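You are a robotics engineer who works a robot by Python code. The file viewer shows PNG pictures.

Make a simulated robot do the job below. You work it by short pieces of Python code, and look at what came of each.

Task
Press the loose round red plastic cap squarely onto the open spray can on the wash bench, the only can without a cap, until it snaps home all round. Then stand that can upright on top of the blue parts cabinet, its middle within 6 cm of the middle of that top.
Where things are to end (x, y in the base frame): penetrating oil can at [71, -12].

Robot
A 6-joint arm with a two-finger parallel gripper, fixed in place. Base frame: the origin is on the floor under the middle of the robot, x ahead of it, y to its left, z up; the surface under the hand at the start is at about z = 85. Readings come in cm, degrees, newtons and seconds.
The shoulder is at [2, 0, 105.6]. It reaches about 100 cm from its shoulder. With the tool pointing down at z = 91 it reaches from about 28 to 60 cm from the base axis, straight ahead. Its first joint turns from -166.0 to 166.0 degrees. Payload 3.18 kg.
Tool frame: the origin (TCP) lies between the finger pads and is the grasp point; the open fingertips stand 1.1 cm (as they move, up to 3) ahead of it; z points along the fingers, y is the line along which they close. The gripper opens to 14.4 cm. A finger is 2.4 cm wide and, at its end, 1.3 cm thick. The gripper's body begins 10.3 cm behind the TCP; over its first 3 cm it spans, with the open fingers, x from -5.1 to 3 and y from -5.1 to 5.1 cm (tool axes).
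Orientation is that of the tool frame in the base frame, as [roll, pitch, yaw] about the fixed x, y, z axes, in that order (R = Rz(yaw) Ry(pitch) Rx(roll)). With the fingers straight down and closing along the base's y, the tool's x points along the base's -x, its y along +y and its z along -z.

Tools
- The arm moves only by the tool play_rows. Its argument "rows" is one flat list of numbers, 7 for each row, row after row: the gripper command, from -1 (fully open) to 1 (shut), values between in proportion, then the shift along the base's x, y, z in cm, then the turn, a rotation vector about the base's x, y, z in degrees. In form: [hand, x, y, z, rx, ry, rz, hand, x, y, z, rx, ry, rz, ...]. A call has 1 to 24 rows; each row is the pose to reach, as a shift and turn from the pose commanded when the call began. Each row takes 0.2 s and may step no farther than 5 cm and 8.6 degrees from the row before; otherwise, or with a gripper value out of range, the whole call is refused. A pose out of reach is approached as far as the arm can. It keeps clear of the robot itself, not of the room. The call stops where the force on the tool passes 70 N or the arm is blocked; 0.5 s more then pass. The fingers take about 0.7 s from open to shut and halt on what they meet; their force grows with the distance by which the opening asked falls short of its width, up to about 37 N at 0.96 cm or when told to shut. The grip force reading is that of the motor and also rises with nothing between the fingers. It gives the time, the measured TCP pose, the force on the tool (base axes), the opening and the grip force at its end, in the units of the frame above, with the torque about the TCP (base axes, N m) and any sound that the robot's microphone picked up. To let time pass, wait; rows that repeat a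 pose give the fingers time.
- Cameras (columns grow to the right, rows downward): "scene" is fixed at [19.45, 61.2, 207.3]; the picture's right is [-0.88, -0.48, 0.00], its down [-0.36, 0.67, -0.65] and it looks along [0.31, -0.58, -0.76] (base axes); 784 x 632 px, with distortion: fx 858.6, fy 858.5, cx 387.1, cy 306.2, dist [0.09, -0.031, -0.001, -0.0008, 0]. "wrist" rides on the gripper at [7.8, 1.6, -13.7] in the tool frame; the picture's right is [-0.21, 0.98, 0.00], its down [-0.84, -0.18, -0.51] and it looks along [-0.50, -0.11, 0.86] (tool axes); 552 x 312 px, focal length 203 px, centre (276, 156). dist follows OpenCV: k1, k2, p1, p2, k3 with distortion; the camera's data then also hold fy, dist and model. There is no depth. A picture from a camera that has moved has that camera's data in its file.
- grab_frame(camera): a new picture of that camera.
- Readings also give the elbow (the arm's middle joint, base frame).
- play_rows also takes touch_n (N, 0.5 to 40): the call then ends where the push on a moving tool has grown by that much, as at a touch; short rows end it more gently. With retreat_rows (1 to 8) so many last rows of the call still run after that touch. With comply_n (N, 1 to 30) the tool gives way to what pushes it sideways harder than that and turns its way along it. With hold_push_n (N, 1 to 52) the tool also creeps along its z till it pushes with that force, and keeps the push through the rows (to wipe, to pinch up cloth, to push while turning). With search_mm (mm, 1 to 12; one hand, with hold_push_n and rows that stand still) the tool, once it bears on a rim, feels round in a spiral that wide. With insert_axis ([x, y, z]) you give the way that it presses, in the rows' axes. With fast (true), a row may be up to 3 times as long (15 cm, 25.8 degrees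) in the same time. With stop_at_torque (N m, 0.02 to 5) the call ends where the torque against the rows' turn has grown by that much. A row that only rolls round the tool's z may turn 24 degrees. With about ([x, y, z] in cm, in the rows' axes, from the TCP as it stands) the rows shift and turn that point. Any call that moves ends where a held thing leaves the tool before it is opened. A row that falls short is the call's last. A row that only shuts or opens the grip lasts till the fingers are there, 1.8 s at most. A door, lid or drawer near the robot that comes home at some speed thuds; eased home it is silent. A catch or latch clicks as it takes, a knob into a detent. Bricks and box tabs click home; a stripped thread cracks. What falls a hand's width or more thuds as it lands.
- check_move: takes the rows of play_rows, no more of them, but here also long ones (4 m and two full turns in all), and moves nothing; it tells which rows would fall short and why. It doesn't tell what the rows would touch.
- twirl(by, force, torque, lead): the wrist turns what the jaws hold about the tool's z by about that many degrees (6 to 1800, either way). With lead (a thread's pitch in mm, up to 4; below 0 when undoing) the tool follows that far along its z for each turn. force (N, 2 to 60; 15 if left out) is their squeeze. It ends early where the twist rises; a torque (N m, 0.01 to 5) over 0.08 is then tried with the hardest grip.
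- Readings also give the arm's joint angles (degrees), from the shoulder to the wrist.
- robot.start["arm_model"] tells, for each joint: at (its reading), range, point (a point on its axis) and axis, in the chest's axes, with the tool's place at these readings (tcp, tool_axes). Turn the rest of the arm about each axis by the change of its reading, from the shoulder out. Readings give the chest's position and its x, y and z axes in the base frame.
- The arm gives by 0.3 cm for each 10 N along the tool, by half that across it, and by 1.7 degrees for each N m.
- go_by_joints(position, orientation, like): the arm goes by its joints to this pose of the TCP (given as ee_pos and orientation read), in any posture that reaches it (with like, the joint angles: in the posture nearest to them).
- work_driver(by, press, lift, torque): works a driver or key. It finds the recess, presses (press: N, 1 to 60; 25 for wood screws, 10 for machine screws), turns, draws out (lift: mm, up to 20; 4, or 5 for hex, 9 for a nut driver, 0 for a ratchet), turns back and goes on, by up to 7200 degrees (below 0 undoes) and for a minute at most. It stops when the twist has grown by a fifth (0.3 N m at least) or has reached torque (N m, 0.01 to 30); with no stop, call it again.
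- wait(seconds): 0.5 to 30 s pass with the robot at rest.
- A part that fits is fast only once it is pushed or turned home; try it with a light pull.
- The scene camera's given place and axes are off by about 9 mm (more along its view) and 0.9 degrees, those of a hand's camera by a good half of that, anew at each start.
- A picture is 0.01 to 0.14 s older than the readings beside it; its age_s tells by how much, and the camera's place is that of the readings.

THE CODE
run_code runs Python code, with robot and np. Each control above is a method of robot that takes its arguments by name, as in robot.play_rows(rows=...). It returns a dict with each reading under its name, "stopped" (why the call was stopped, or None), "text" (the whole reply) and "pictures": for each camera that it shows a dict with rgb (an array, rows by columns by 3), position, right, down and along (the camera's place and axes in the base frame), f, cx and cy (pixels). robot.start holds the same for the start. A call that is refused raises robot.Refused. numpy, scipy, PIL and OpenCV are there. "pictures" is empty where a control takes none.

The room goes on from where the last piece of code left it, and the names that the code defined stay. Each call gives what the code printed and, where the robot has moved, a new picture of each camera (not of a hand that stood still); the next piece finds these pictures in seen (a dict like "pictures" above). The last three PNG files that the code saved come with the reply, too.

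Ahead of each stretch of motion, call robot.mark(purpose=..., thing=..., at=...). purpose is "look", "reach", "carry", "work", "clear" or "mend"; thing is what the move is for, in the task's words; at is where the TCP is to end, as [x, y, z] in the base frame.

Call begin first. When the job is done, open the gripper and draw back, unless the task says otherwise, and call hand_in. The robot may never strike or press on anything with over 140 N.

Request:
begin()

```text
The code runs in /workdir/runs/start0.
t: 0.0
ee_pos: [43.87, -1.55, 95.71]
orientation: [-180.0, 0.0, 179.9]
ft_force: [-0.4, 0.3, -0.2]
ft_torque: [0.01, 0.01, 0.0]
grip_width: 14.37
grasp_force: 0.2
joint angles: [2.1, 16.1, 0.0, 116.8, 0.0, 47.1, -2.1]
elbow: [17.13, -0.76, 142.27]
chest position: [-0.1, 0.01, 105.59]
chest axes: [[1.0, 0.0, 0.0], [0.0, 1.0, 0.0], [0.0, 0.0, 1.0]]
at 0 s; pictures: scene, wrist
```

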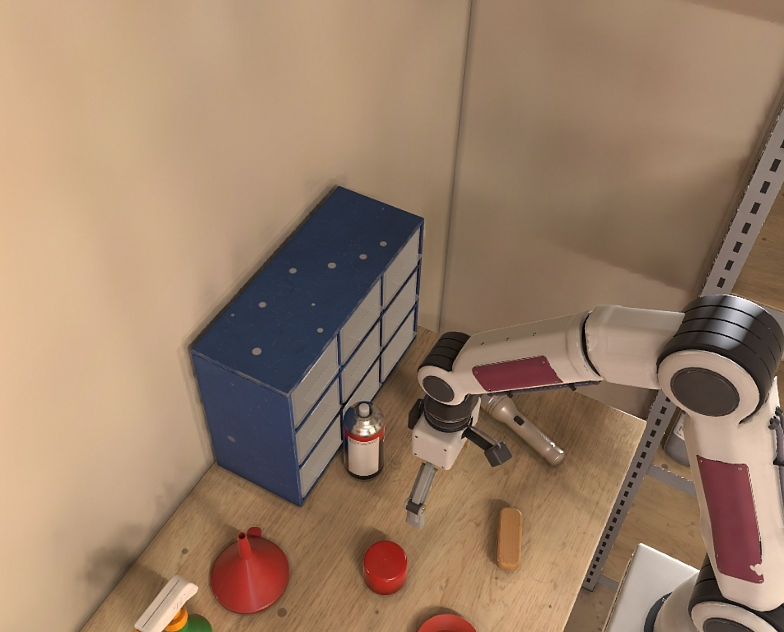

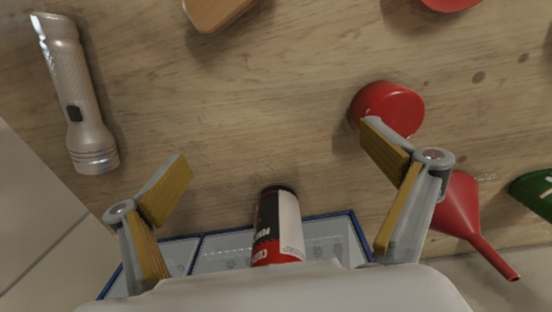

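```python
import numpy as np, cv2
from PIL import Image
st=robot.start
print(st.keys())
for k,v in st.items():
    if k not in('pictures','text'): print(k,v)
for n,p in st['pictures'].items():
    print(n,{k:(v if k!='rgb' else v.shape) for k,v in p.items()})
def crop(p,box,s,name):
    im=Image.fromarray(p['rgb']).crop(box); im=im.resize((im.width*s,im.height*s),Image.BICUBIC); im.save(name)
S0=st['pictures']['scene'];W0=st['pictures']['wrist']
crop(S0,(300,370,460,632),5,'a.png')
crop(W0,(0,0,552,312),3,'b.png')
crop(S0,(170,160,450,520),3,'c.png')
```

```text
dict_keys(['stopped', 'text', 't', 'ee_pos', 'orientation', 'ft_force', 'ft_torque', 'grip_width', 'grasp_force', 'joint angles', 'elbow', 'chest position', 'chest axes', 'pictures', 'arm_model'])
stopped None
t 0.0
ee_pos [43.87, -1.55, 95.71]
orientation [-180.0, 0.0, 179.9]
ft_force [-0.4, 0.3, -0.2]
ft_torque [0.01, 0.01, 0.0]
grip_width 14.37
grasp_force 0.2
joint angles [2.1, 16.1, 0.0, 116.8, 0.0, 47.1, -2.1]
elbow [17.13, -0.76, 142.27]
chest position [-0.1, 0.01, 105.59]
chest axes [[1.0, 0.0, 0.0], [0.0, 1.0, 0.0], [0.0, 0.0, 1.0]]
arm_model {'at': [2.12, 16.13, 0.0, 116.77, 0.02, 47.09, -2.14], 'range': [[-164.0, 164.0], [-84.0, 118.0], [0.0, 0.0], [2.0, 147.0], [-164.0, 164.0], [-115.0, 55.0], [-172.0, 172.0]], 'point': [[2.0, 0.0, -16.84], [2.0, 0.0, 0.0], [5.28, -0.12, 11.34], [16.6, -0.54, 36.73], [27.09, -0.93, 32.21], [43.84, -1.55, 16.63], [43.84, -1.55, 9.63]], 'axis': [[0.0, 0.0, -1.0], [0.037, 0.9993, 0.0], [0.0, 0.0, 0.0], [0.037, 0.9993, 0.0], [0.732, -0.0271, -0.6807], [0.0373, 0.9993, 0.0003], [0.0002, 0.0003, -1.0]], 'slides': [False, False, False, False, False, False, False], 'tcp': [43.84, -1.54, -9.97], 'tool_axes': [[-1.0, 0.0, -0.0002], [0.0, 1.0, 0.0003], [0.0002, 0.0003, -1.0]]}
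scene {'position': array([ 19.45,  61.2 , 207.3 ]), 'right': array([-0.8795, -0.4758,  0.    ]), 'down': array([-0.3598,  0.6651, -0.6543]), 'along': array([ 0.3113, -0.5755, -0.7562]), 'f': 858.6, 'cx': 387.1, 'cy': 306.2, 'fy': 858.5, 'dist': array([ 0.09  , -0.031 , -0.001 , -0.0008,  0.    ]), 'model': 'radial', 'age_s': 0.04, 'rgb': (632, 784, 3)}
wrist {'position': array([3.6150e+01, 8.0000e-02, 1.0926e+02]), 'right': array([ 2.102e-01,  9.777e-01, -9.000e-04]), 'down': array([ 0.843 , -0.1807,  0.5066]), 'along': array([ 0.4951, -0.1073, -0.8622]), 'f': 203.0, 'cx': 276.0, 'cy': 156.0, 'age_s': 0.022, 'rgb': (312, 552, 3)}
at 0 s; pictures: a.png, b.png, c.png
```

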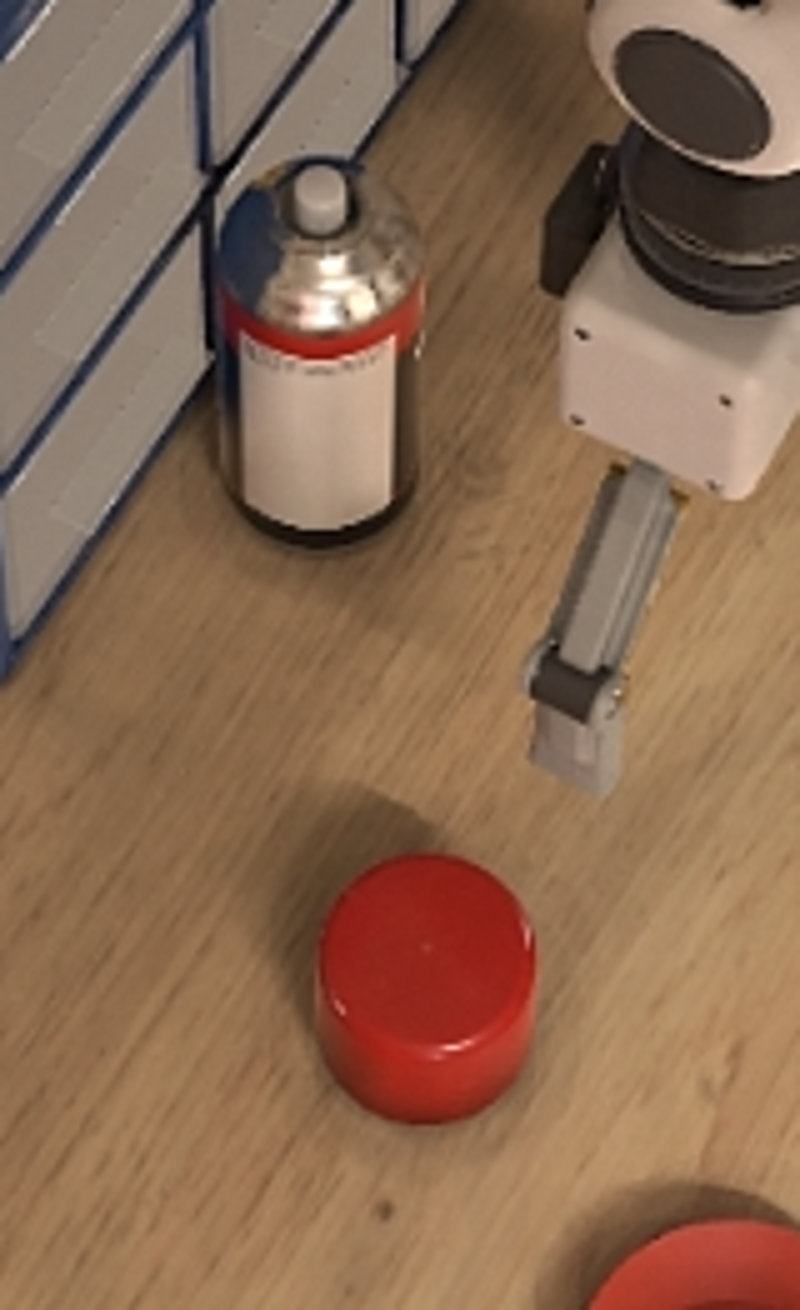

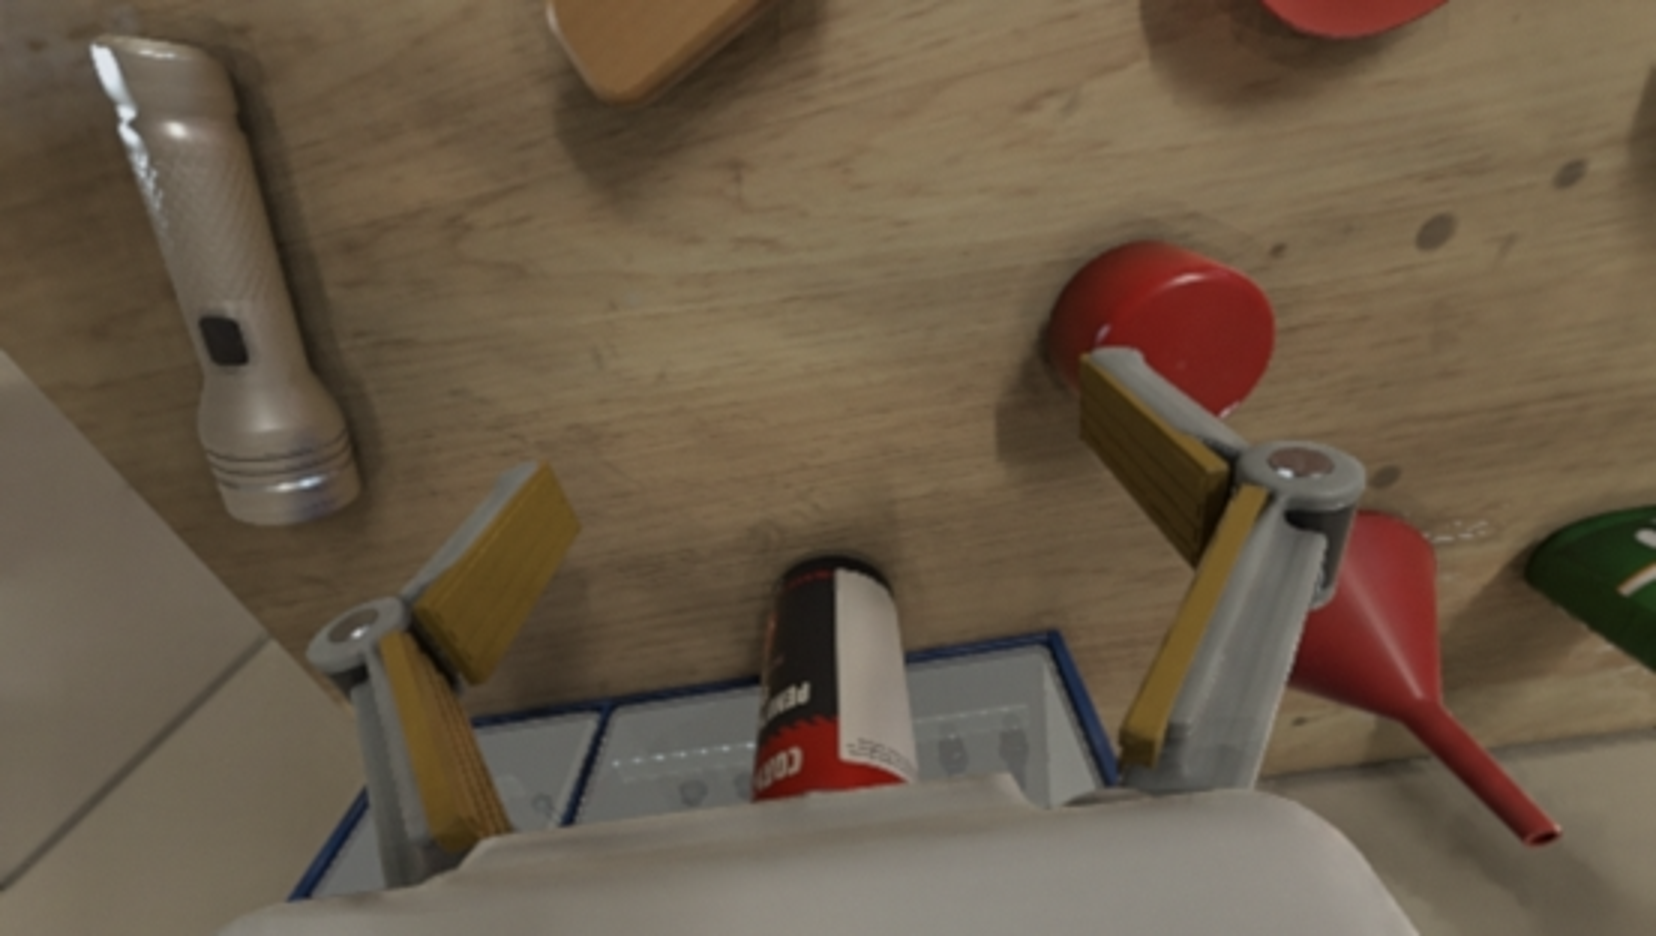

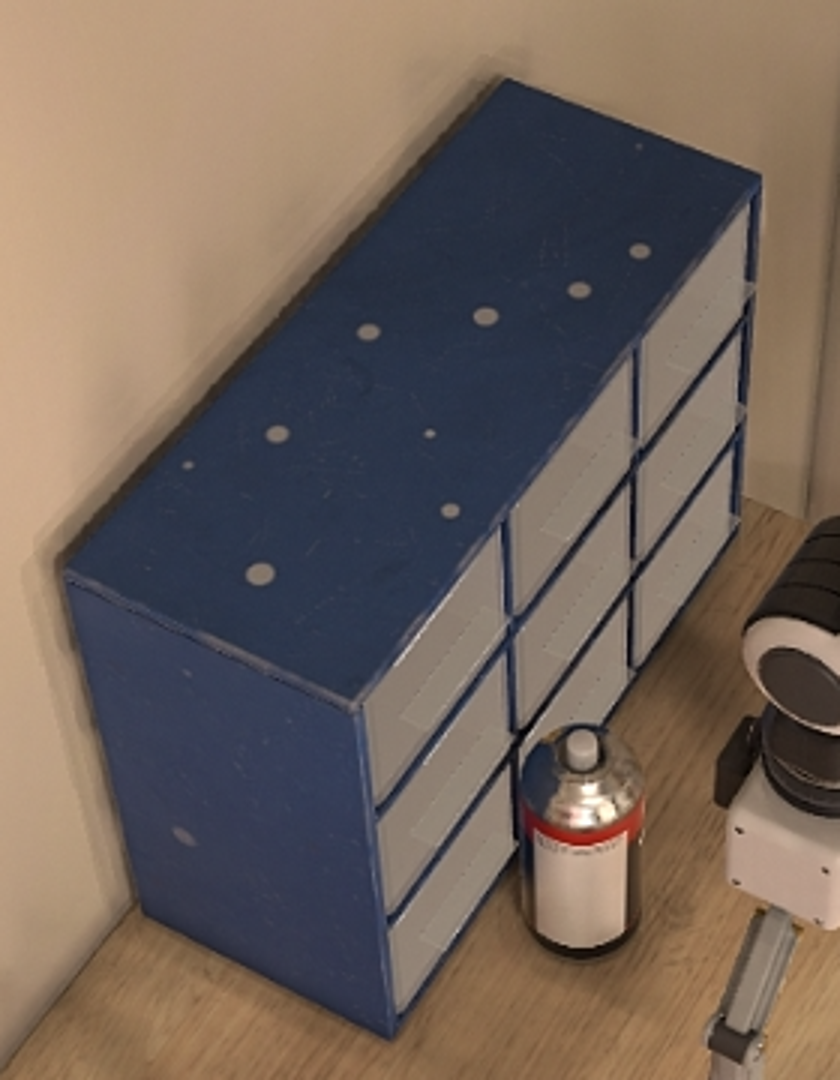

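```python
from scipy.spatial.transform import Rotation as Rot
from scipy.optimize import least_squares
np.set_printoptions(precision=2,suppress=True)
def Kof(p): return np.array([[p['f'],0,p['cx']],[0,p.get('fy',p['f']),p['cy']],[0,0,1.]])
def Rof(p):
    R=np.array([p['right'],p['down'],p['along']],float)
    u,s,vt=np.linalg.svd(R); return u@vt
def ray(p,u,v):
    d=p.get('dist',np.zeros(5))
    x=cv2.undistortPoints(np.array([[[u,v]]],float),Kof(p),np.array(d,float))[0,0]
    r=Rof(p).T@np.array([x[0],x[1],1]); return r/np.linalg.norm(r)
def onz(p,u,v,z):
    r=ray(p,u,v); o=np.array(p['position']); return o+r*(z-o[2])/r[2]
def proj(p,X):
    X=np.atleast_2d(np.array(X,float)); Xc=(X-np.array(p['position']))@Rof(p).T
    uv,_=cv2.projectPoints(Xc,np.zeros(3),np.zeros(3),Kof(p),np.array(p.get('dist',np.zeros(5)),float)); return uv[:,0]
def tri(obs):
    A=np.zeros((3,3));b=np.zeros(3)
    for p,u,v in obs:
        r=ray(p,u,v);M=np.eye(3)-np.outer(r,r);A+=M;b+=M@np.array(p['position'])
    X=np.linalg.solve(A,b)
    return X,[np.linalg.norm(np.cross(X-np.array(p['position']),ray(p,u,v))) for p,u,v in obs]
# convention: crop pixel (X) -> x0+(X+.5)/s-.5
def cp(x0,y0,s,X,Y): return x0+(X+.5)/s-.5,y0+(Y+.5)/s-.5
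a=lambda X,Y:cp(300,370,5,X,Y); b=lambda X,Y:cp(0,0,3,X,Y); c=lambda X,Y:cp(170,160,3,X,Y)
print('cap top centre',tri([(S0,*a(427,946)),(W0,*b(1181,366))]))
print('spot small',tri([(S0,*a(385,1211)),(W0,*b(1277,250))]))
print('cab corner bottom',tri([(S0,*c(393,1038)),(W0,*b(1058,632))]))
print('spot',tri([(S0,282,612),(W0,*b(1385,477))]))
print('funnel tip',tri([(S0,241.5,535),(W0,*b(1541,833))]))
for z in (84,85,86):
  print(z,'cab bottom',onz(S0,*c(393,1038),z),onz(S0,*c(143,912),z),onz(S0,*c(738,535),z))
for z in (108,110,112,114):
  print(z,[onz(S0,*c(*q),z) for q in [(357,707),(66,573),(507,78),(762,175)]])
print('can bottom front',onz(S0,*a(318,547),85),onz(W0,*b(835,556),85))
for z in (98,100,102,104): print('nozzle',onz(S0,*a(320,187),z))
```

```text
cap top centre (array([46.93, 12.19, 85.93]), [np.float64(0.826952476062073), np.float64(0.8269524760620733)])
spot small (array([44.9 , 18.25, 81.2 ]), [np.float64(0.5295235848297887), np.float64(0.5295235848297859)])
cab corner bottom (array([64.  ,  8.58, 82.52]), [np.float64(1.3999753706167424), np.float64(1.399975370616735)])
spot (array([57.17, 24.83, 82.23]), [np.float64(0.8820837808084613), np.float64(0.8820837808084467)])
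funnel tip (array([64.02, 22.04, 95.88]), [np.float64(1.0973105159057668), np.float64(1.0973105159057857)])
84 cab bottom [62.41 10.37 84.  ] [78.39 10.4  84.  ] [ 61.91 -28.33  84.  ]
85 cab bottom [62.06 10.78 85.  ] [77.91 10.81 85.  ] [ 61.56 -27.6   85.  ]
86 cab bottom [61.71 11.19 86.  ] [77.43 11.22 86.  ] [ 61.22 -26.88  86.  ]
108 [array([ 64.6 ,   6.71, 108.  ]), array([ 81.29,   6.71, 108.  ]), array([ 80.89, -34.71, 108.  ]), array([ 64.24, -34.48, 108.  ])]
110 [array([ 63.69,   7.81, 110.  ]), array([ 80.04,   7.81, 110.  ]), array([ 79.65, -32.78, 110.  ]), array([ 63.34, -32.56, 110.  ])]
112 [array([ 62.78,   8.91, 112.  ]), array([ 78.79,   8.91, 112.  ]), array([ 78.41, -30.85, 112.  ]), array([ 62.44, -30.63, 112.  ])]
114 [array([ 61.87,  10.  , 114.  ]), array([ 77.55,  10.01, 114.  ]), array([ 77.18, -28.91, 114.  ]), array([ 61.53, -28.7 , 114.  ])]
can bottom front [55.76  2.1  85.  ] [55.12 -3.71 85.  ]
nozzle [57.92 -2.37 98.  ]
nozzle [ 57.21  -1.21 100.  ]
nozzle [ 56.51  -0.05 102.  ]
nozzle [ 55.81   1.12 104.  ]
at 0 s; pictures: none, as the robot has not moved
```

```python
def draw(p,pts,box,s,name,lines=()):
    im=Image.fromarray(p['rgb']).crop(box); im=np.array(im.resize((im.width*s,im.height*s),Image.BICUBIC))
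    def T(uv): return (int(round((uv[0]-box[0]+.5)*s-.5)),int(round((uv[1]-box[1]+.5)*s-.5)))
    for X in pts:
        cv2.circle(im,T(proj(p,X)[0]),3,(0,255,0),-1)
    for L in lines:
        uv=proj(p,L)
        for i in range(len(uv)-1): cv2.line(im,T(uv[i]),T(uv[i+1]),(0,255,255),1)
    Image.fromarray(im).save(name)
tcp=np.array(st['ee_pos'])
pts=[tcp+[dx,dy,-1.1] for dx in(-1.2,1.2) for dy in (7.19,8.49,-7.19,-8.49)]+[tcp+[dx,dy,dz] for dx in (5.1,-3) for dy in (5.1,-5.1) for dz in (10.3,13.3)]+[[43.84,-1.55,122.22],W0['position']]
draw(S0,pts,(390,310,540,550),6,'a.png')
draw(W0,pts[:8],(0,0,552,312),3,'b.png')
draw(S0,[st['elbow'],[2,0,105.6]],(560,270,784,632),4,'c.png')
```

```text
at 0 s; pictures: a.png, b.png, c.png
```

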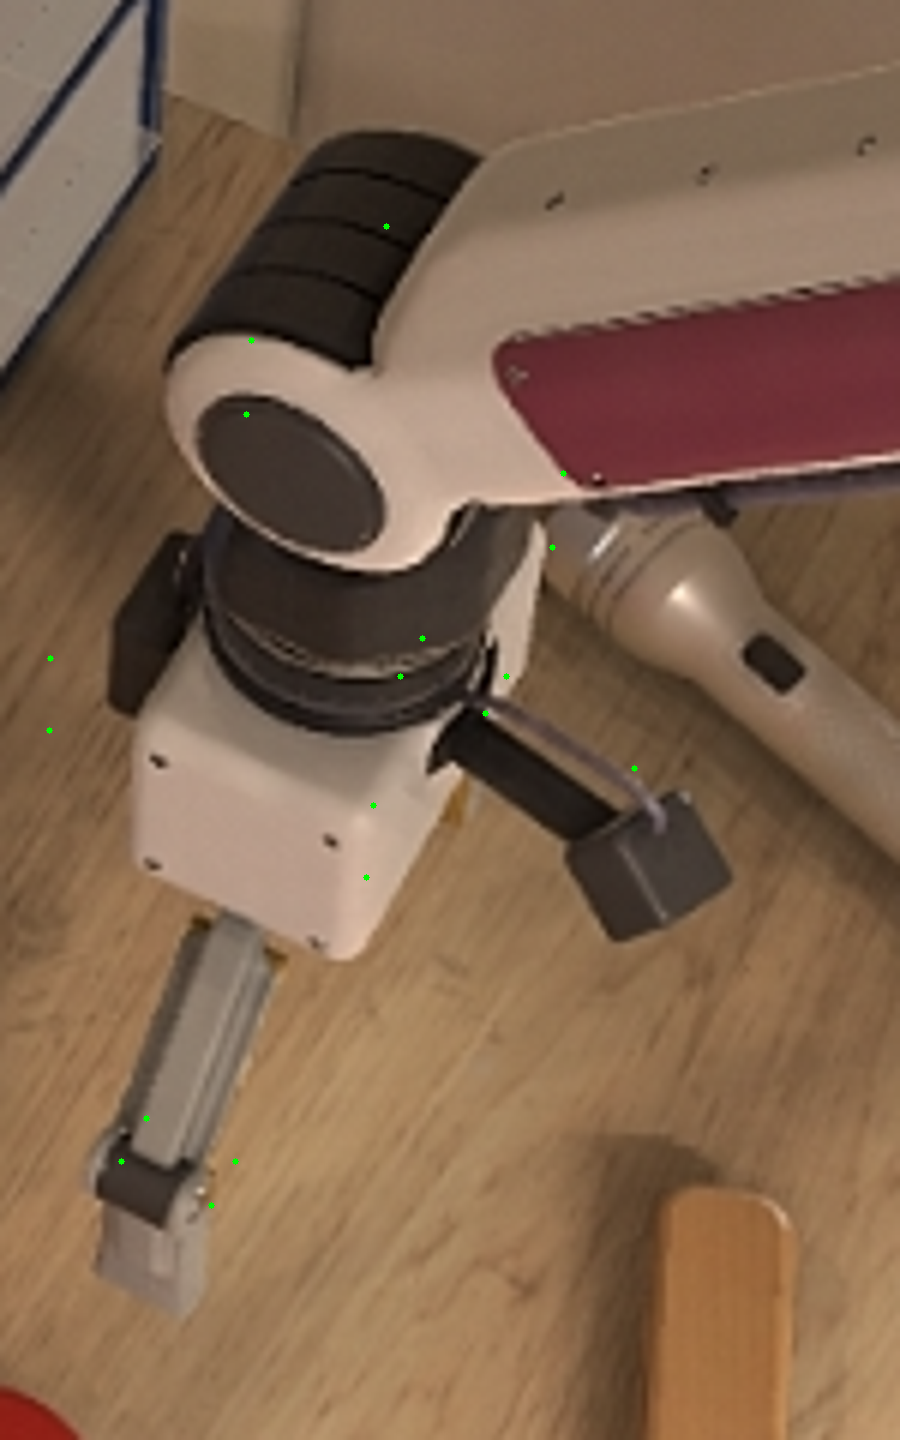

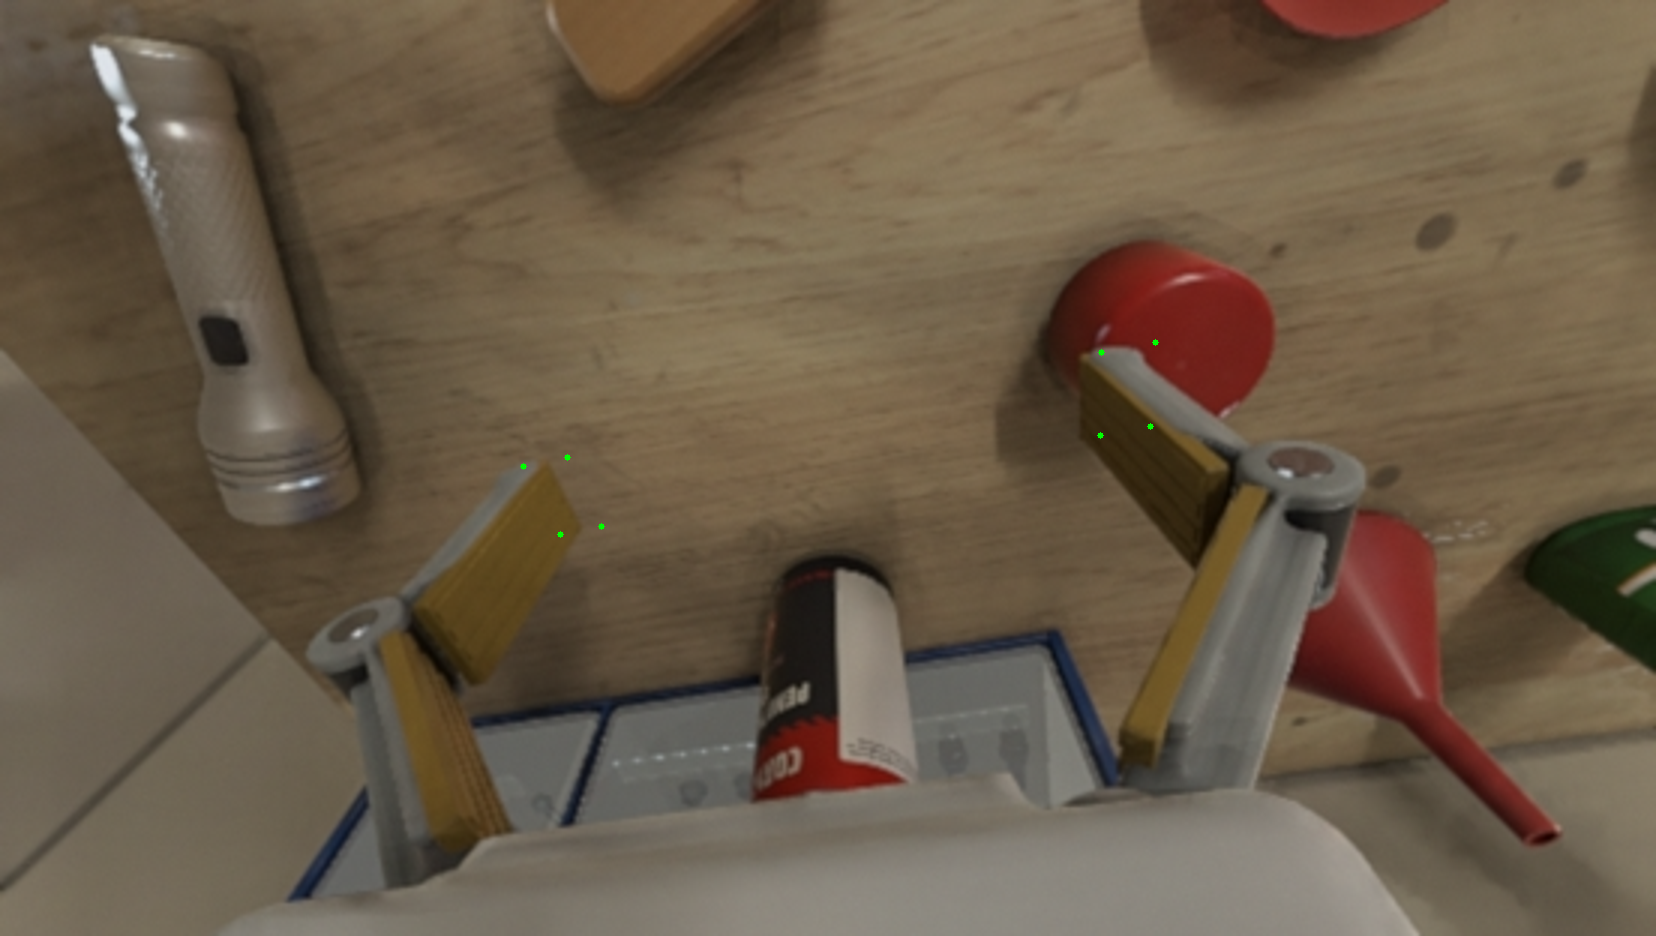

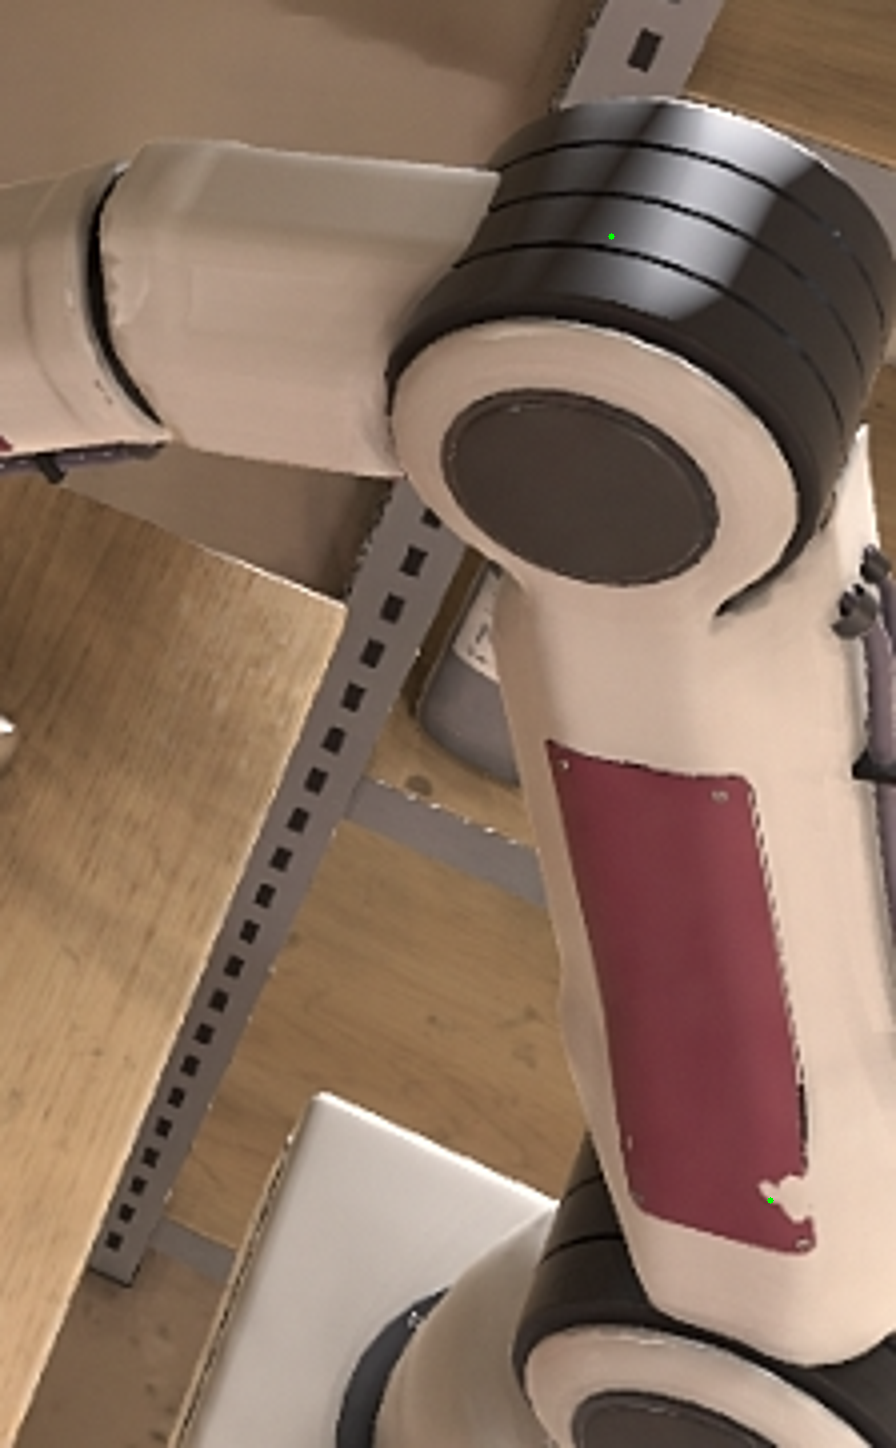

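```python
crop(S0,(130,490,330,632),6,'a.png')
crop(S0,(420,380,600,632),5,'b.png')
crop(W0,(330,0,552,200),6,'c.png')
am=robot.start['arm_model']
def fk(q):
    T=np.eye(4)
    for i in range(7):
        ax=np.array(am['axis'][i],float)
        if np.linalg.norm(ax)<.5: continue
        R=Rot.from_rotvec(ax/np.linalg.norm(ax)*np.radians(q[i]-am['at'][i])).as_matrix();p=np.array(am['point'][i])
        M=np.eye(4);M[:3,:3]=R;M[:3,3]=p-R@p;T=T@M
    return T[:3,:3]@np.array(am['tcp'])+T[:3,3]+np.array(st['chest position']),T[:3,:3]@np.array(am['tool_axes']).T
R0=np.diag([-1.,1,-1])
def Rtool(tilt,yaw=0,spin=0): # tilt: fingers lean forward from straight down; yaw: heading
    return Rot.from_euler('z',yaw,degrees=True).as_matrix()@Rot.from_euler('y',-tilt,degrees=True).as_matrix()@R0@Rot.from_euler('z',spin,degrees=True).as_matrix()
def ik(P,R,q0=None):
    q0=np.array(am['at'] if q0 is None else q0,float); idx=[0,1,3,4,5,6]
    def f(x):
        q=q0.copy();q[idx]=x;p,r=fk(q);return np.r_[p-P,30*Rot.from_matrix(r@R.T).as_rotvec()]
    s=least_squares(f,q0[idx]);q=q0.copy();q[idx]=s.x;return q,round(float(np.abs(s.fun).max()),3)
for P in ([46.5,11,88],[46.5,11,100],[58,-1.5,103],[58,-1.5,110],[58,-1.5,96],[71,-12,125]):
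    for t in (0,10,20,30,45,60,90):
        print(P,t,*ik(np.array(P,float),Rtool(t,np.degrees(np.arctan2(P[1],P[0]-2)))))
```

```text
[46.5, 11, 88] 0 [-13.84  28.13   0.   113.21  -0.    38.66  -0.05] 0.0
[46.5, 11, 88] 10 [-13.84  23.85   0.   122.34   0.02  23.81  -0.07] 0.0
[46.5, 11, 88] 20 [-13.83  21.04   0.   131.04   0.13   7.92  -0.19] 0.0
[46.5, 11, 88] 30 [-13.82  20.23   0.   139.14  -0.19  -9.37   0.13] 0.0
[46.5, 11, 88] 45 [-13.81  24.34   0.   149.49  -0.09 -38.83   0.01] 0.0
[46.5, 11, 88] 60 [-13.8   36.39   0.   156.08  -0.08 -72.47  -0.02] 0.0
[46.5, 11, 88] 90 [ -13.78   68.84    0.    151.25   -0.14 -130.09   -0.09] 0.0
[46.5, 11, 100] 0 [-13.84  17.85   0.   105.43  -0.    56.72  -0.05] 0.0
[46.5, 11, 100] 10 [-13.84  12.19   0.   114.51   0.01  43.3   -0.06] 0.0
[46.5, 11, 100] 20 [-13.83   7.42   0.   123.43   0.03  29.15  -0.09] 0.0
[46.5, 11, 100] 30 [-13.82   3.91   0.   132.08   0.12  14.01  -0.18] 0.0
[46.5, 11, 100] 45 [-13.81   2.23   0.   144.26  -0.27 -11.49   0.2 ] 0.0
[46.5, 11, 100] 60 [-13.8    7.37   0.   154.61  -0.12 -41.97   0.04] 0.0
[46.5, 11, 100] 90 [ -13.78   41.6     0.    161.45   -0.12 -113.05   -0.05] 0.0
[58, -1.5, 103] 0 [ 1.54 30.4   0.   79.73 -0.   69.87 -0.01] 0.0
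[58, -1.5, 103] 10 [ 1.54 23.86  0.   91.28 -0.   54.86 -0.01] 0.0
[58, -1.5, 103] 20 [  1.54  18.41   0.   101.97   0.    39.62  -0.02] 0.0
[58, -1.5, 103] 30 [  1.55  14.23   0.   111.89   0.01  23.87  -0.03] 0.0
[58, -1.5, 103] 45 [  1.55  11.02   0.   125.24  -0.44  -1.26   0.43] 0.0
[58, -1.5, 103] 60 [  1.55  12.73   0.   136.13  -0.03 -28.85   0.01] 0.0
[58, -1.5, 103] 90 [  1.55  32.96   0.   145.21  -0.02 -88.17  -0.  ] 0.0
[58, -1.5, 110] 0 [ 1.54 28.78  0.   70.48 -0.   80.75 -0.01] 0.0
[58, -1.5, 110] 10 [ 1.54 21.45  0.   82.87 -0.   65.68 -0.01] 0.0
[58, -1.5, 110] 20 [ 1.54 15.2   0.   94.18  0.   50.62 -0.02] 0.0
[58, -1.5, 110] 30 [  1.55  10.09   0.   104.67   0.01  35.24  -0.02] 0.0
[58, -1.5, 110] 45 [  1.55   5.04   0.   118.95   0.05  11.02  -0.06] 0.0
[58, -1.5, 110] 60 [  1.55   4.21   0.   131.13  -0.05 -15.34   0.04] 0.0
[58, -1.5, 110] 90 [  1.55  19.55   0.   144.84  -0.02 -74.39   0.  ] 0.0
[58, -1.5, 96] 0 [ 1.54 33.82  0.   86.24 -0.   59.94 -0.01] 0.0
[58, -1.5, 96] 10 [ 1.54 27.98  0.   97.36 -0.   44.66 -0.01] 0.0
[58, -1.5, 96] 20 [  1.54  23.37   0.   107.64   0.    28.99  -0.02] 0.0
[58, -1.5, 96] 30 [  1.55  20.23   0.   117.1    0.02  12.68  -0.04] 0.0
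[58, -1.5, 96] 45 [  1.55  19.09   0.   129.45  -0.05 -13.54   0.03] 0.0
[58, -1.5, 96] 60 [  1.55  23.41   0.   138.78  -0.02 -42.19   0.01] 0.0
[58, -1.5, 96] 90 [  1.55  46.62   0.   142.76  -0.02 -99.38  -0.  ] 0.0
[71, -12, 125] 0 [  9.86  49.61   0.    12.05  -0.   108.41   0.  ] 5.228
[71, -12, 125] 10 [  9.86  48.82   0.    12.06  -0.01 103.03   0.  ] 3.143
[71, -12, 125] 20 [ 9.86 48.22  0.   12.06 -0.01 97.75  0.  ] 1.02
[71, -12, 125] 30 [ 9.86 33.96  0.   41.87 -0.01 74.17  0.  ] 0.0
[71, -12, 125] 45 [ 9.86 20.85  0.   70.88 -0.01 43.28  0.01] 0.0
[71, -12, 125] 60 [ 9.86 14.45  0.   89.56 -0.03 15.99  0.02] 0.0
[71, -12, 125] 90 [  9.86  15.9    0.   111.46   0.01 -37.36  -0.01] 0.0
at 0 s; pictures: a.png, b.png, c.png
```

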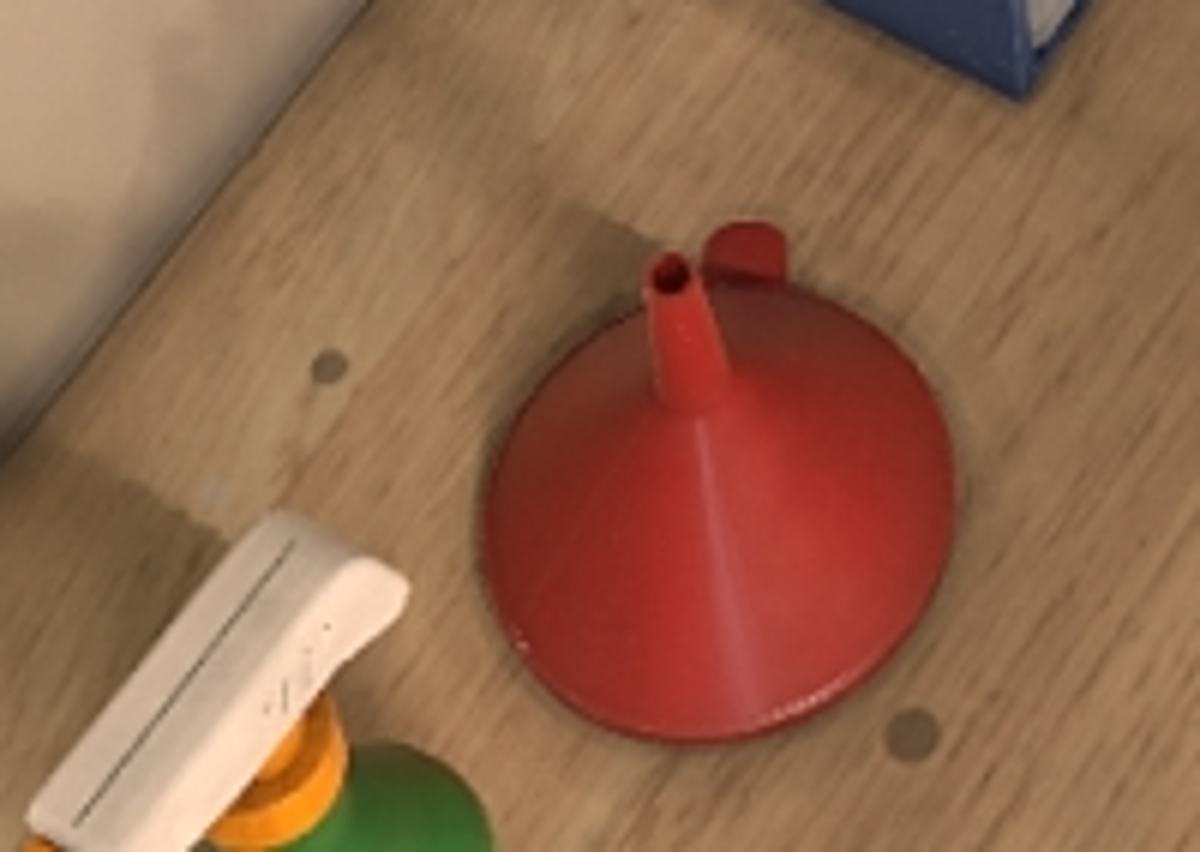

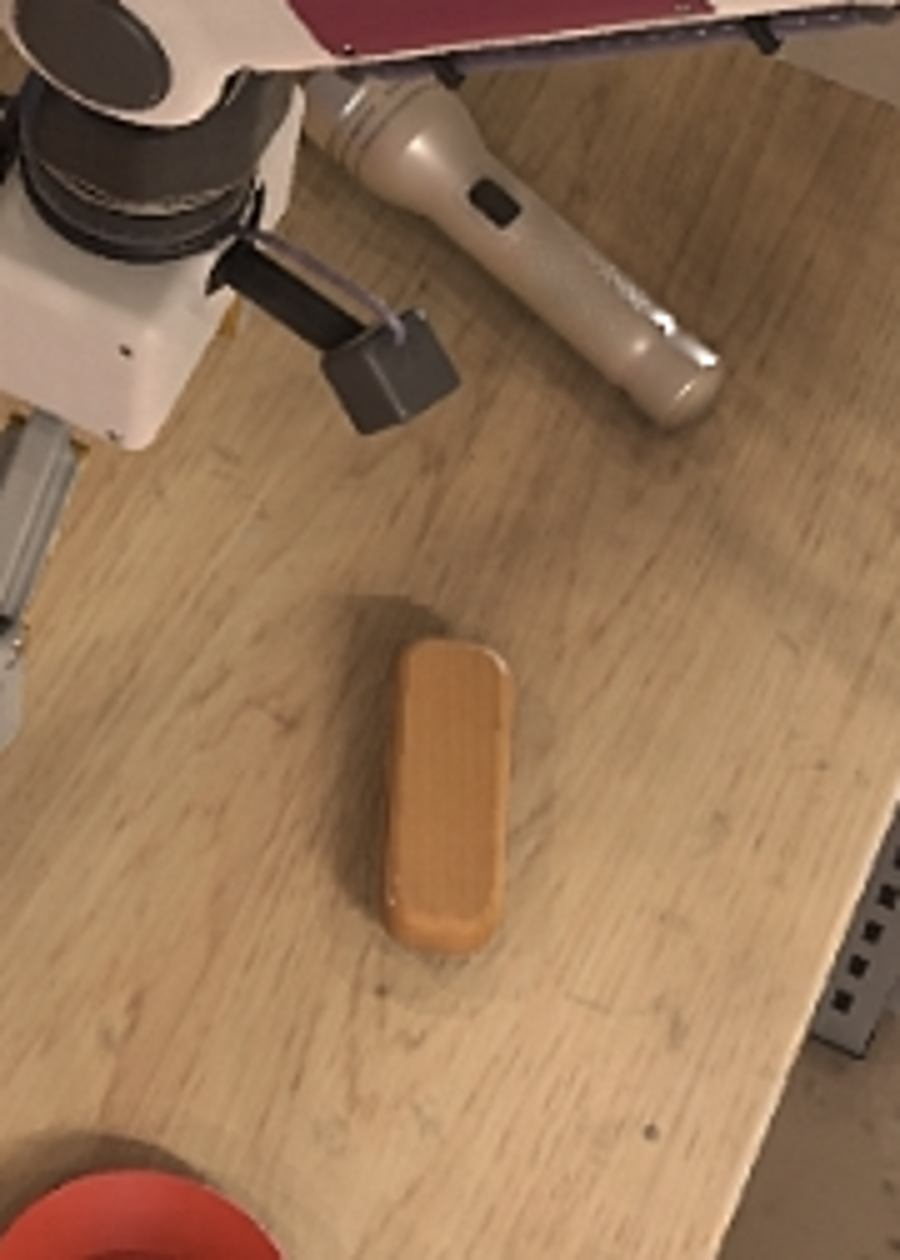

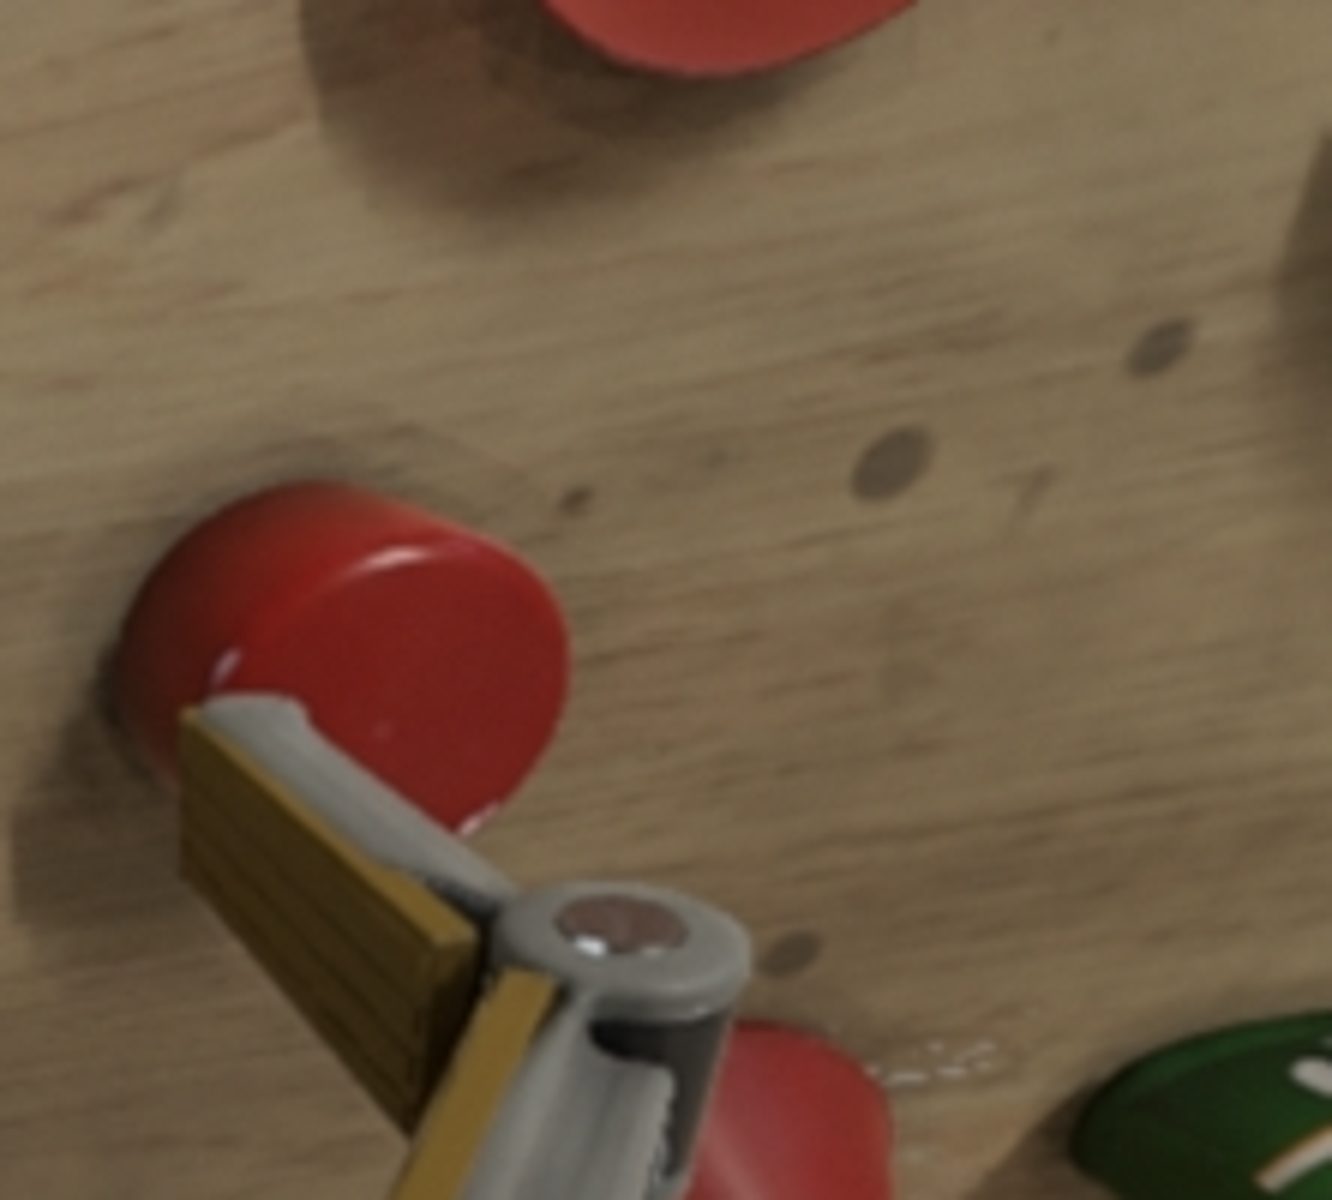

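```python
def pose(r): return np.array(r['ee_pos'],float),Rot.from_euler('xyz',r['orientation'],degrees=True).as_matrix()
P0,Rt0=pose(st)
wc_p=Rt0.T@(W0['position']-P0); wc_R=Rof(W0)@Rt0   # rows: cam axes in tool frame
print(wc_p,wc_R)
def scam(x):
    p=dict(S0);R=Rot.from_rotvec(np.radians(x[3:6])).as_matrix()@Rof(S0)
    p['position']=S0['position']+Rof(S0).T@x[:3];p['right'],p['down'],p['along']=R;return p
def wcam(x,W):
    p=dict(W);R=Rot.from_rotvec(np.radians(x[3:6])).as_matrix()@Rof(W)
    p['position']=W['position']+Rof(W).T@x[:3];p['right'],p['down'],p['along']=R;return p
Wp={'w0':W0}
OBS={ # name: (ontable, {cam:uv})
'capc':(0,{'s':a(427,946),'w0':cp(330,0,6,381,730)}),
'sp1':(1,{'s':a(385,1211),'w0':cp(330,0,6,575,499)}),
'sp2':(1,{'s':cp(130,490,6,912,735),'w0':cp(330,0,6,790,955)}),
'sp3':(1,{'s':cp(130,490,6,329,367),'w0':b(1300,720)}),
'ftip':(0,{'s':cp(130,490,6,670,273),'w0':b(1541,833)}),
'cabc':(1,{'s':cp(130,490,6,1022,100),'w0':b(1058,632)}),
'btn':(0,{'s':cp(420,380,5,496,202),'w0':b(224,341)}),
}
KN=[('w0',P0+Rt0@[1.15,-7.19,1.1],b(544,461),1),('w0',P0+Rt0@[-1.15,-7.19,1.1],b(581,527),1),('w0',P0+Rt0@[1.15,7.19,1.1],b(1083,355),1),('w0',P0+Rt0@[-1.15,7.19,1.1],b(1081,436),1),
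('s',P0+Rt0@[-1.15,8.3,1.1],cp(390,310,6,98,1272),1.5),('s',P0+Rt0@[1.15,8.3,1.1],cp(390,310,6,183,1317),1.5)]
ch=np.array(st['chest position']);ax=np.array(am['axis'][3])
LN=[('s',ch+am['point'][3],ax,cp(560,270,4,580,486)),('s',ch+am['point'][5],ax,cp(390,310,6,291,472))]
def BA(verbose=True):
    names=list(OBS)
    X0=[tri([((S0 if k=='s' else Wp[k]),*uv) for k,uv in OBS[n][1].items()])[0] for n in names]
    x0=np.r_[np.zeros(12),85,np.ones(len(LN))*5,np.ravel(X0)]
    def f(x,det=False):
        C={'s':scam(x[:6])};C.update({k:wcam(x[6:12],W) for k,W in Wp.items()})
        r=[x[:3]/np.array([.5,.5,.8]),x[3:6]/.6,x[6:9]/.33,x[9:12]/.35,[(x[12]-85)/1.]]
        D={}
        for i,(k,p0,d,uv) in enumerate(LN): r.append((proj(C[k],p0+d*x[13+i])[0]-uv)/1.5);D['ln%d'%i]=r[-1]
        X=x[13+len(LN):].reshape(-1,3)
        for n,P in zip(names,X):
            for k,uv in OBS[n][1].items(): r.append((proj(C[k],P)[0]-uv)/.6);D[n+'_'+k]=r[-1]*.6
            if OBS[n][0]: r.append([(P[2]-x[12])/.05])
        for i,(k,P,uv,s) in enumerate(KN): r.append((proj(C[k],P)[0]-uv)/s);D['kn%d'%i]=r[-1]*s
        return D if det else np.concatenate(r)
    s=least_squares(f,x0,loss='soft_l1',f_scale=2);x=s.x
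    cov=np.linalg.inv(s.jac.T@s.jac);sd=np.sqrt(np.diag(cov))
    X=dict(zip(names,x[13+len(LN):].reshape(-1,3)))
    if verbose:
        print('scene',x[:6],'wrist',x[6:12],'table',x[12],sd[12],x[13:13+len(LN)],'cost',s.cost)
        for n,sdd in zip(names,sd[13+len(LN):].reshape(-1,3)):print(n,X[n],sdd)
        print({k:v.round(1).tolist() for k,v in f(x,True).items()})
    return x,X
xb,XB=BA();SC=scam(xb[:6]);zt=xb[12]
print('cab bottom',onz(SC,*c(393,1038),zt),onz(SC,*c(143,912),zt),onz(SC,*c(738,535),zt))
for z in (110,112,114):
  q=np.array([onz(SC,*c(*q),z) for q in [(357,707),(66,573),(507,78),(762,175)]]);print(z,q.tolist().__repr__()[:0],q[:,:2].ravel(),q.mean(0))
print('can bottom front',onz(SC,*a(318,547),zt),onz(wcam(xb[6:12],W0),*b(835,556),zt))
for z in (98,100,102,104): print('nozzle',onz(SC,*a(320,187),z))
```

```text
[  7.72   1.62 -13.55] [[-0.21  0.98  0.  ]
 [-0.84 -0.18 -0.51]
 [-0.5  -0.11  0.86]]
scene [-0.28 -0.36  0.81 -0.94 -0.26  0.74] wrist [ 0.39 -0.05  0.12  0.02 -0.43 -0.1 ] table 84.74107060522624 0.22790566431229733 [4.98 3.98] cost 6.078669272428302
capc [46.18 10.87 89.26] [0.12 0.1  0.21]
sp1 [44.36 16.54 84.74] [0.12 0.12 0.23]
sp2 [56.27 23.14 84.74] [0.17 0.16 0.23]
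sp3 [74.18 22.36 84.73] [0.24 0.2  0.23]
ftip [63.31 20.77 97.14] [0.18 0.16 0.18]
cabc [63.1   7.83 84.75] [0.19 0.13 0.23]
btn [ 38.67 -21.44  88.48] [0.16 0.81 0.84]
{'ln0': [-0.4, -0.2], 'ln1': [-0.4, -0.3], 'capc_s': [-0.1, -0.1], 'capc_w0': [0.0, -0.1], 'sp1_s': [-0.0, -0.1], 'sp1_w0': [0.0, -0.0], 'sp2_s': [-0.1, -0.1], 'sp2_w0': [0.0, -0.1], 'sp3_s': [0.1, 0.1], 'sp3_w0': [0.0, 0.3], 'ftip_s': [0.1, 0.3], 'ftip_w0': [-0.1, 0.2], 'cabc_s': [-0.2, -0.2], 'cabc_w0': [-0.0, -0.5], 'btn_s': [0.3, 0.2], 'btn_w0': [0.0, 0.2], 'kn0': [0.6, -0.3], 'kn1': [-0.3, 0.0], 'kn2': [-0.3, 0.1], 'kn3': [0.4, -0.2], 'kn4': [0.3, -0.2], 'kn5': [0.5, -0.4]}
cab bottom [63.    7.7  84.74] [78.93  7.85 84.74] [ 63.04 -31.53  84.74]
110  [ 64.71   5.25  81.13   5.38  81.54 -36.25  65.01 -36.18] [ 73.1  -15.45 110.  ]
112  [ 63.79   6.39  79.87   6.52  80.27 -34.26  64.08 -34.18] [ 72.   -13.88 112.  ]
114  [ 62.86   7.53  78.61   7.66  79.   -32.26  63.15 -32.19] [ 70.91 -12.31 114.  ]
can bottom front [56.78 -1.18 84.74] [55.38 -3.14 84.74]
nozzle [58.99 -5.37 98.  ]
nozzle [ 58.28  -4.16 100.  ]
nozzle [ 57.56  -2.95 102.  ]
nozzle [ 56.85  -1.73 104.  ]
at 0 s; pictures: none, as the robot has not moved
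```

```python
WC0=wcam(xb[6:12],W0)
def circ(cx,cy,z,r,n=90): t=np.linspace(0,2*np.pi,n);return np.c_[cx+r*np.cos(t),cy+r*np.sin(t),np.full(n,z)]
def dcirc(p,uv,cx,cy,z,r): return np.linalg.norm(onz(p,*uv,z)[:2]-[cx,cy])-r
def dside(p,uv,cx,cy,r):
    d=ray(p,*uv)[:2];d/=np.linalg.norm(d);v=np.array([cx,cy])-p['position'][:2];return abs(d[0]*v[1]-d[1]*v[0])-r
def f(x):
    cx,cy,r=x
    return [dside(SC,a(*q),cx,cy,r) for q in[(218,300),(219,420),(426,290),(420,450)]]+[dside(WC0,b(*q),cx,cy,r) for q in[(757,740),(768,620),(913,740),(901,630)]]+[dcirc(SC,a(318,547),cx,cy,zt,r-.1),dcirc(WC0,b(835,556),cx,cy,zt,r-.1)]
s=least_squares(f,[58,-3,3]);print(s.x,s.fun);can=s.x
def zon(p,uv,cx,cy):
    d=ray(p,*uv);o=p['position'];t=((np.array([cx,cy])-o[:2])@d[:2])/(d[:2]@d[:2]);return o+t*d
print('nozzle top',zon(SC,a(320,187),*can[:2]))
cc=XB['capc']
draw(SC,[cc],(330,380,430,610),6,'a.png',[circ(*can[:2],zt,can[2]),circ(*can[:2],97.3,can[2]),circ(*cc,3.05),circ(*cc[:2],zt,3.1)])
draw(WC0,[cc],(230,60,450,280),5,'b.png',[circ(*can[:2],zt,can[2]),circ(*cc,3.05),circ(*cc[:2],zt,3.1)])
crop(S0,(335,392,393,485),14,'c.png')
```

```text
[58.24 -3.9   3.22] [-0.11  0.03  0.12  0.02 -0.06  0.03 -0.    0.16 -0.04 -0.17]
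nozzle top [ 58.15  -3.95 100.35]
at 0 s; pictures: a.png, b.png, c.png
```

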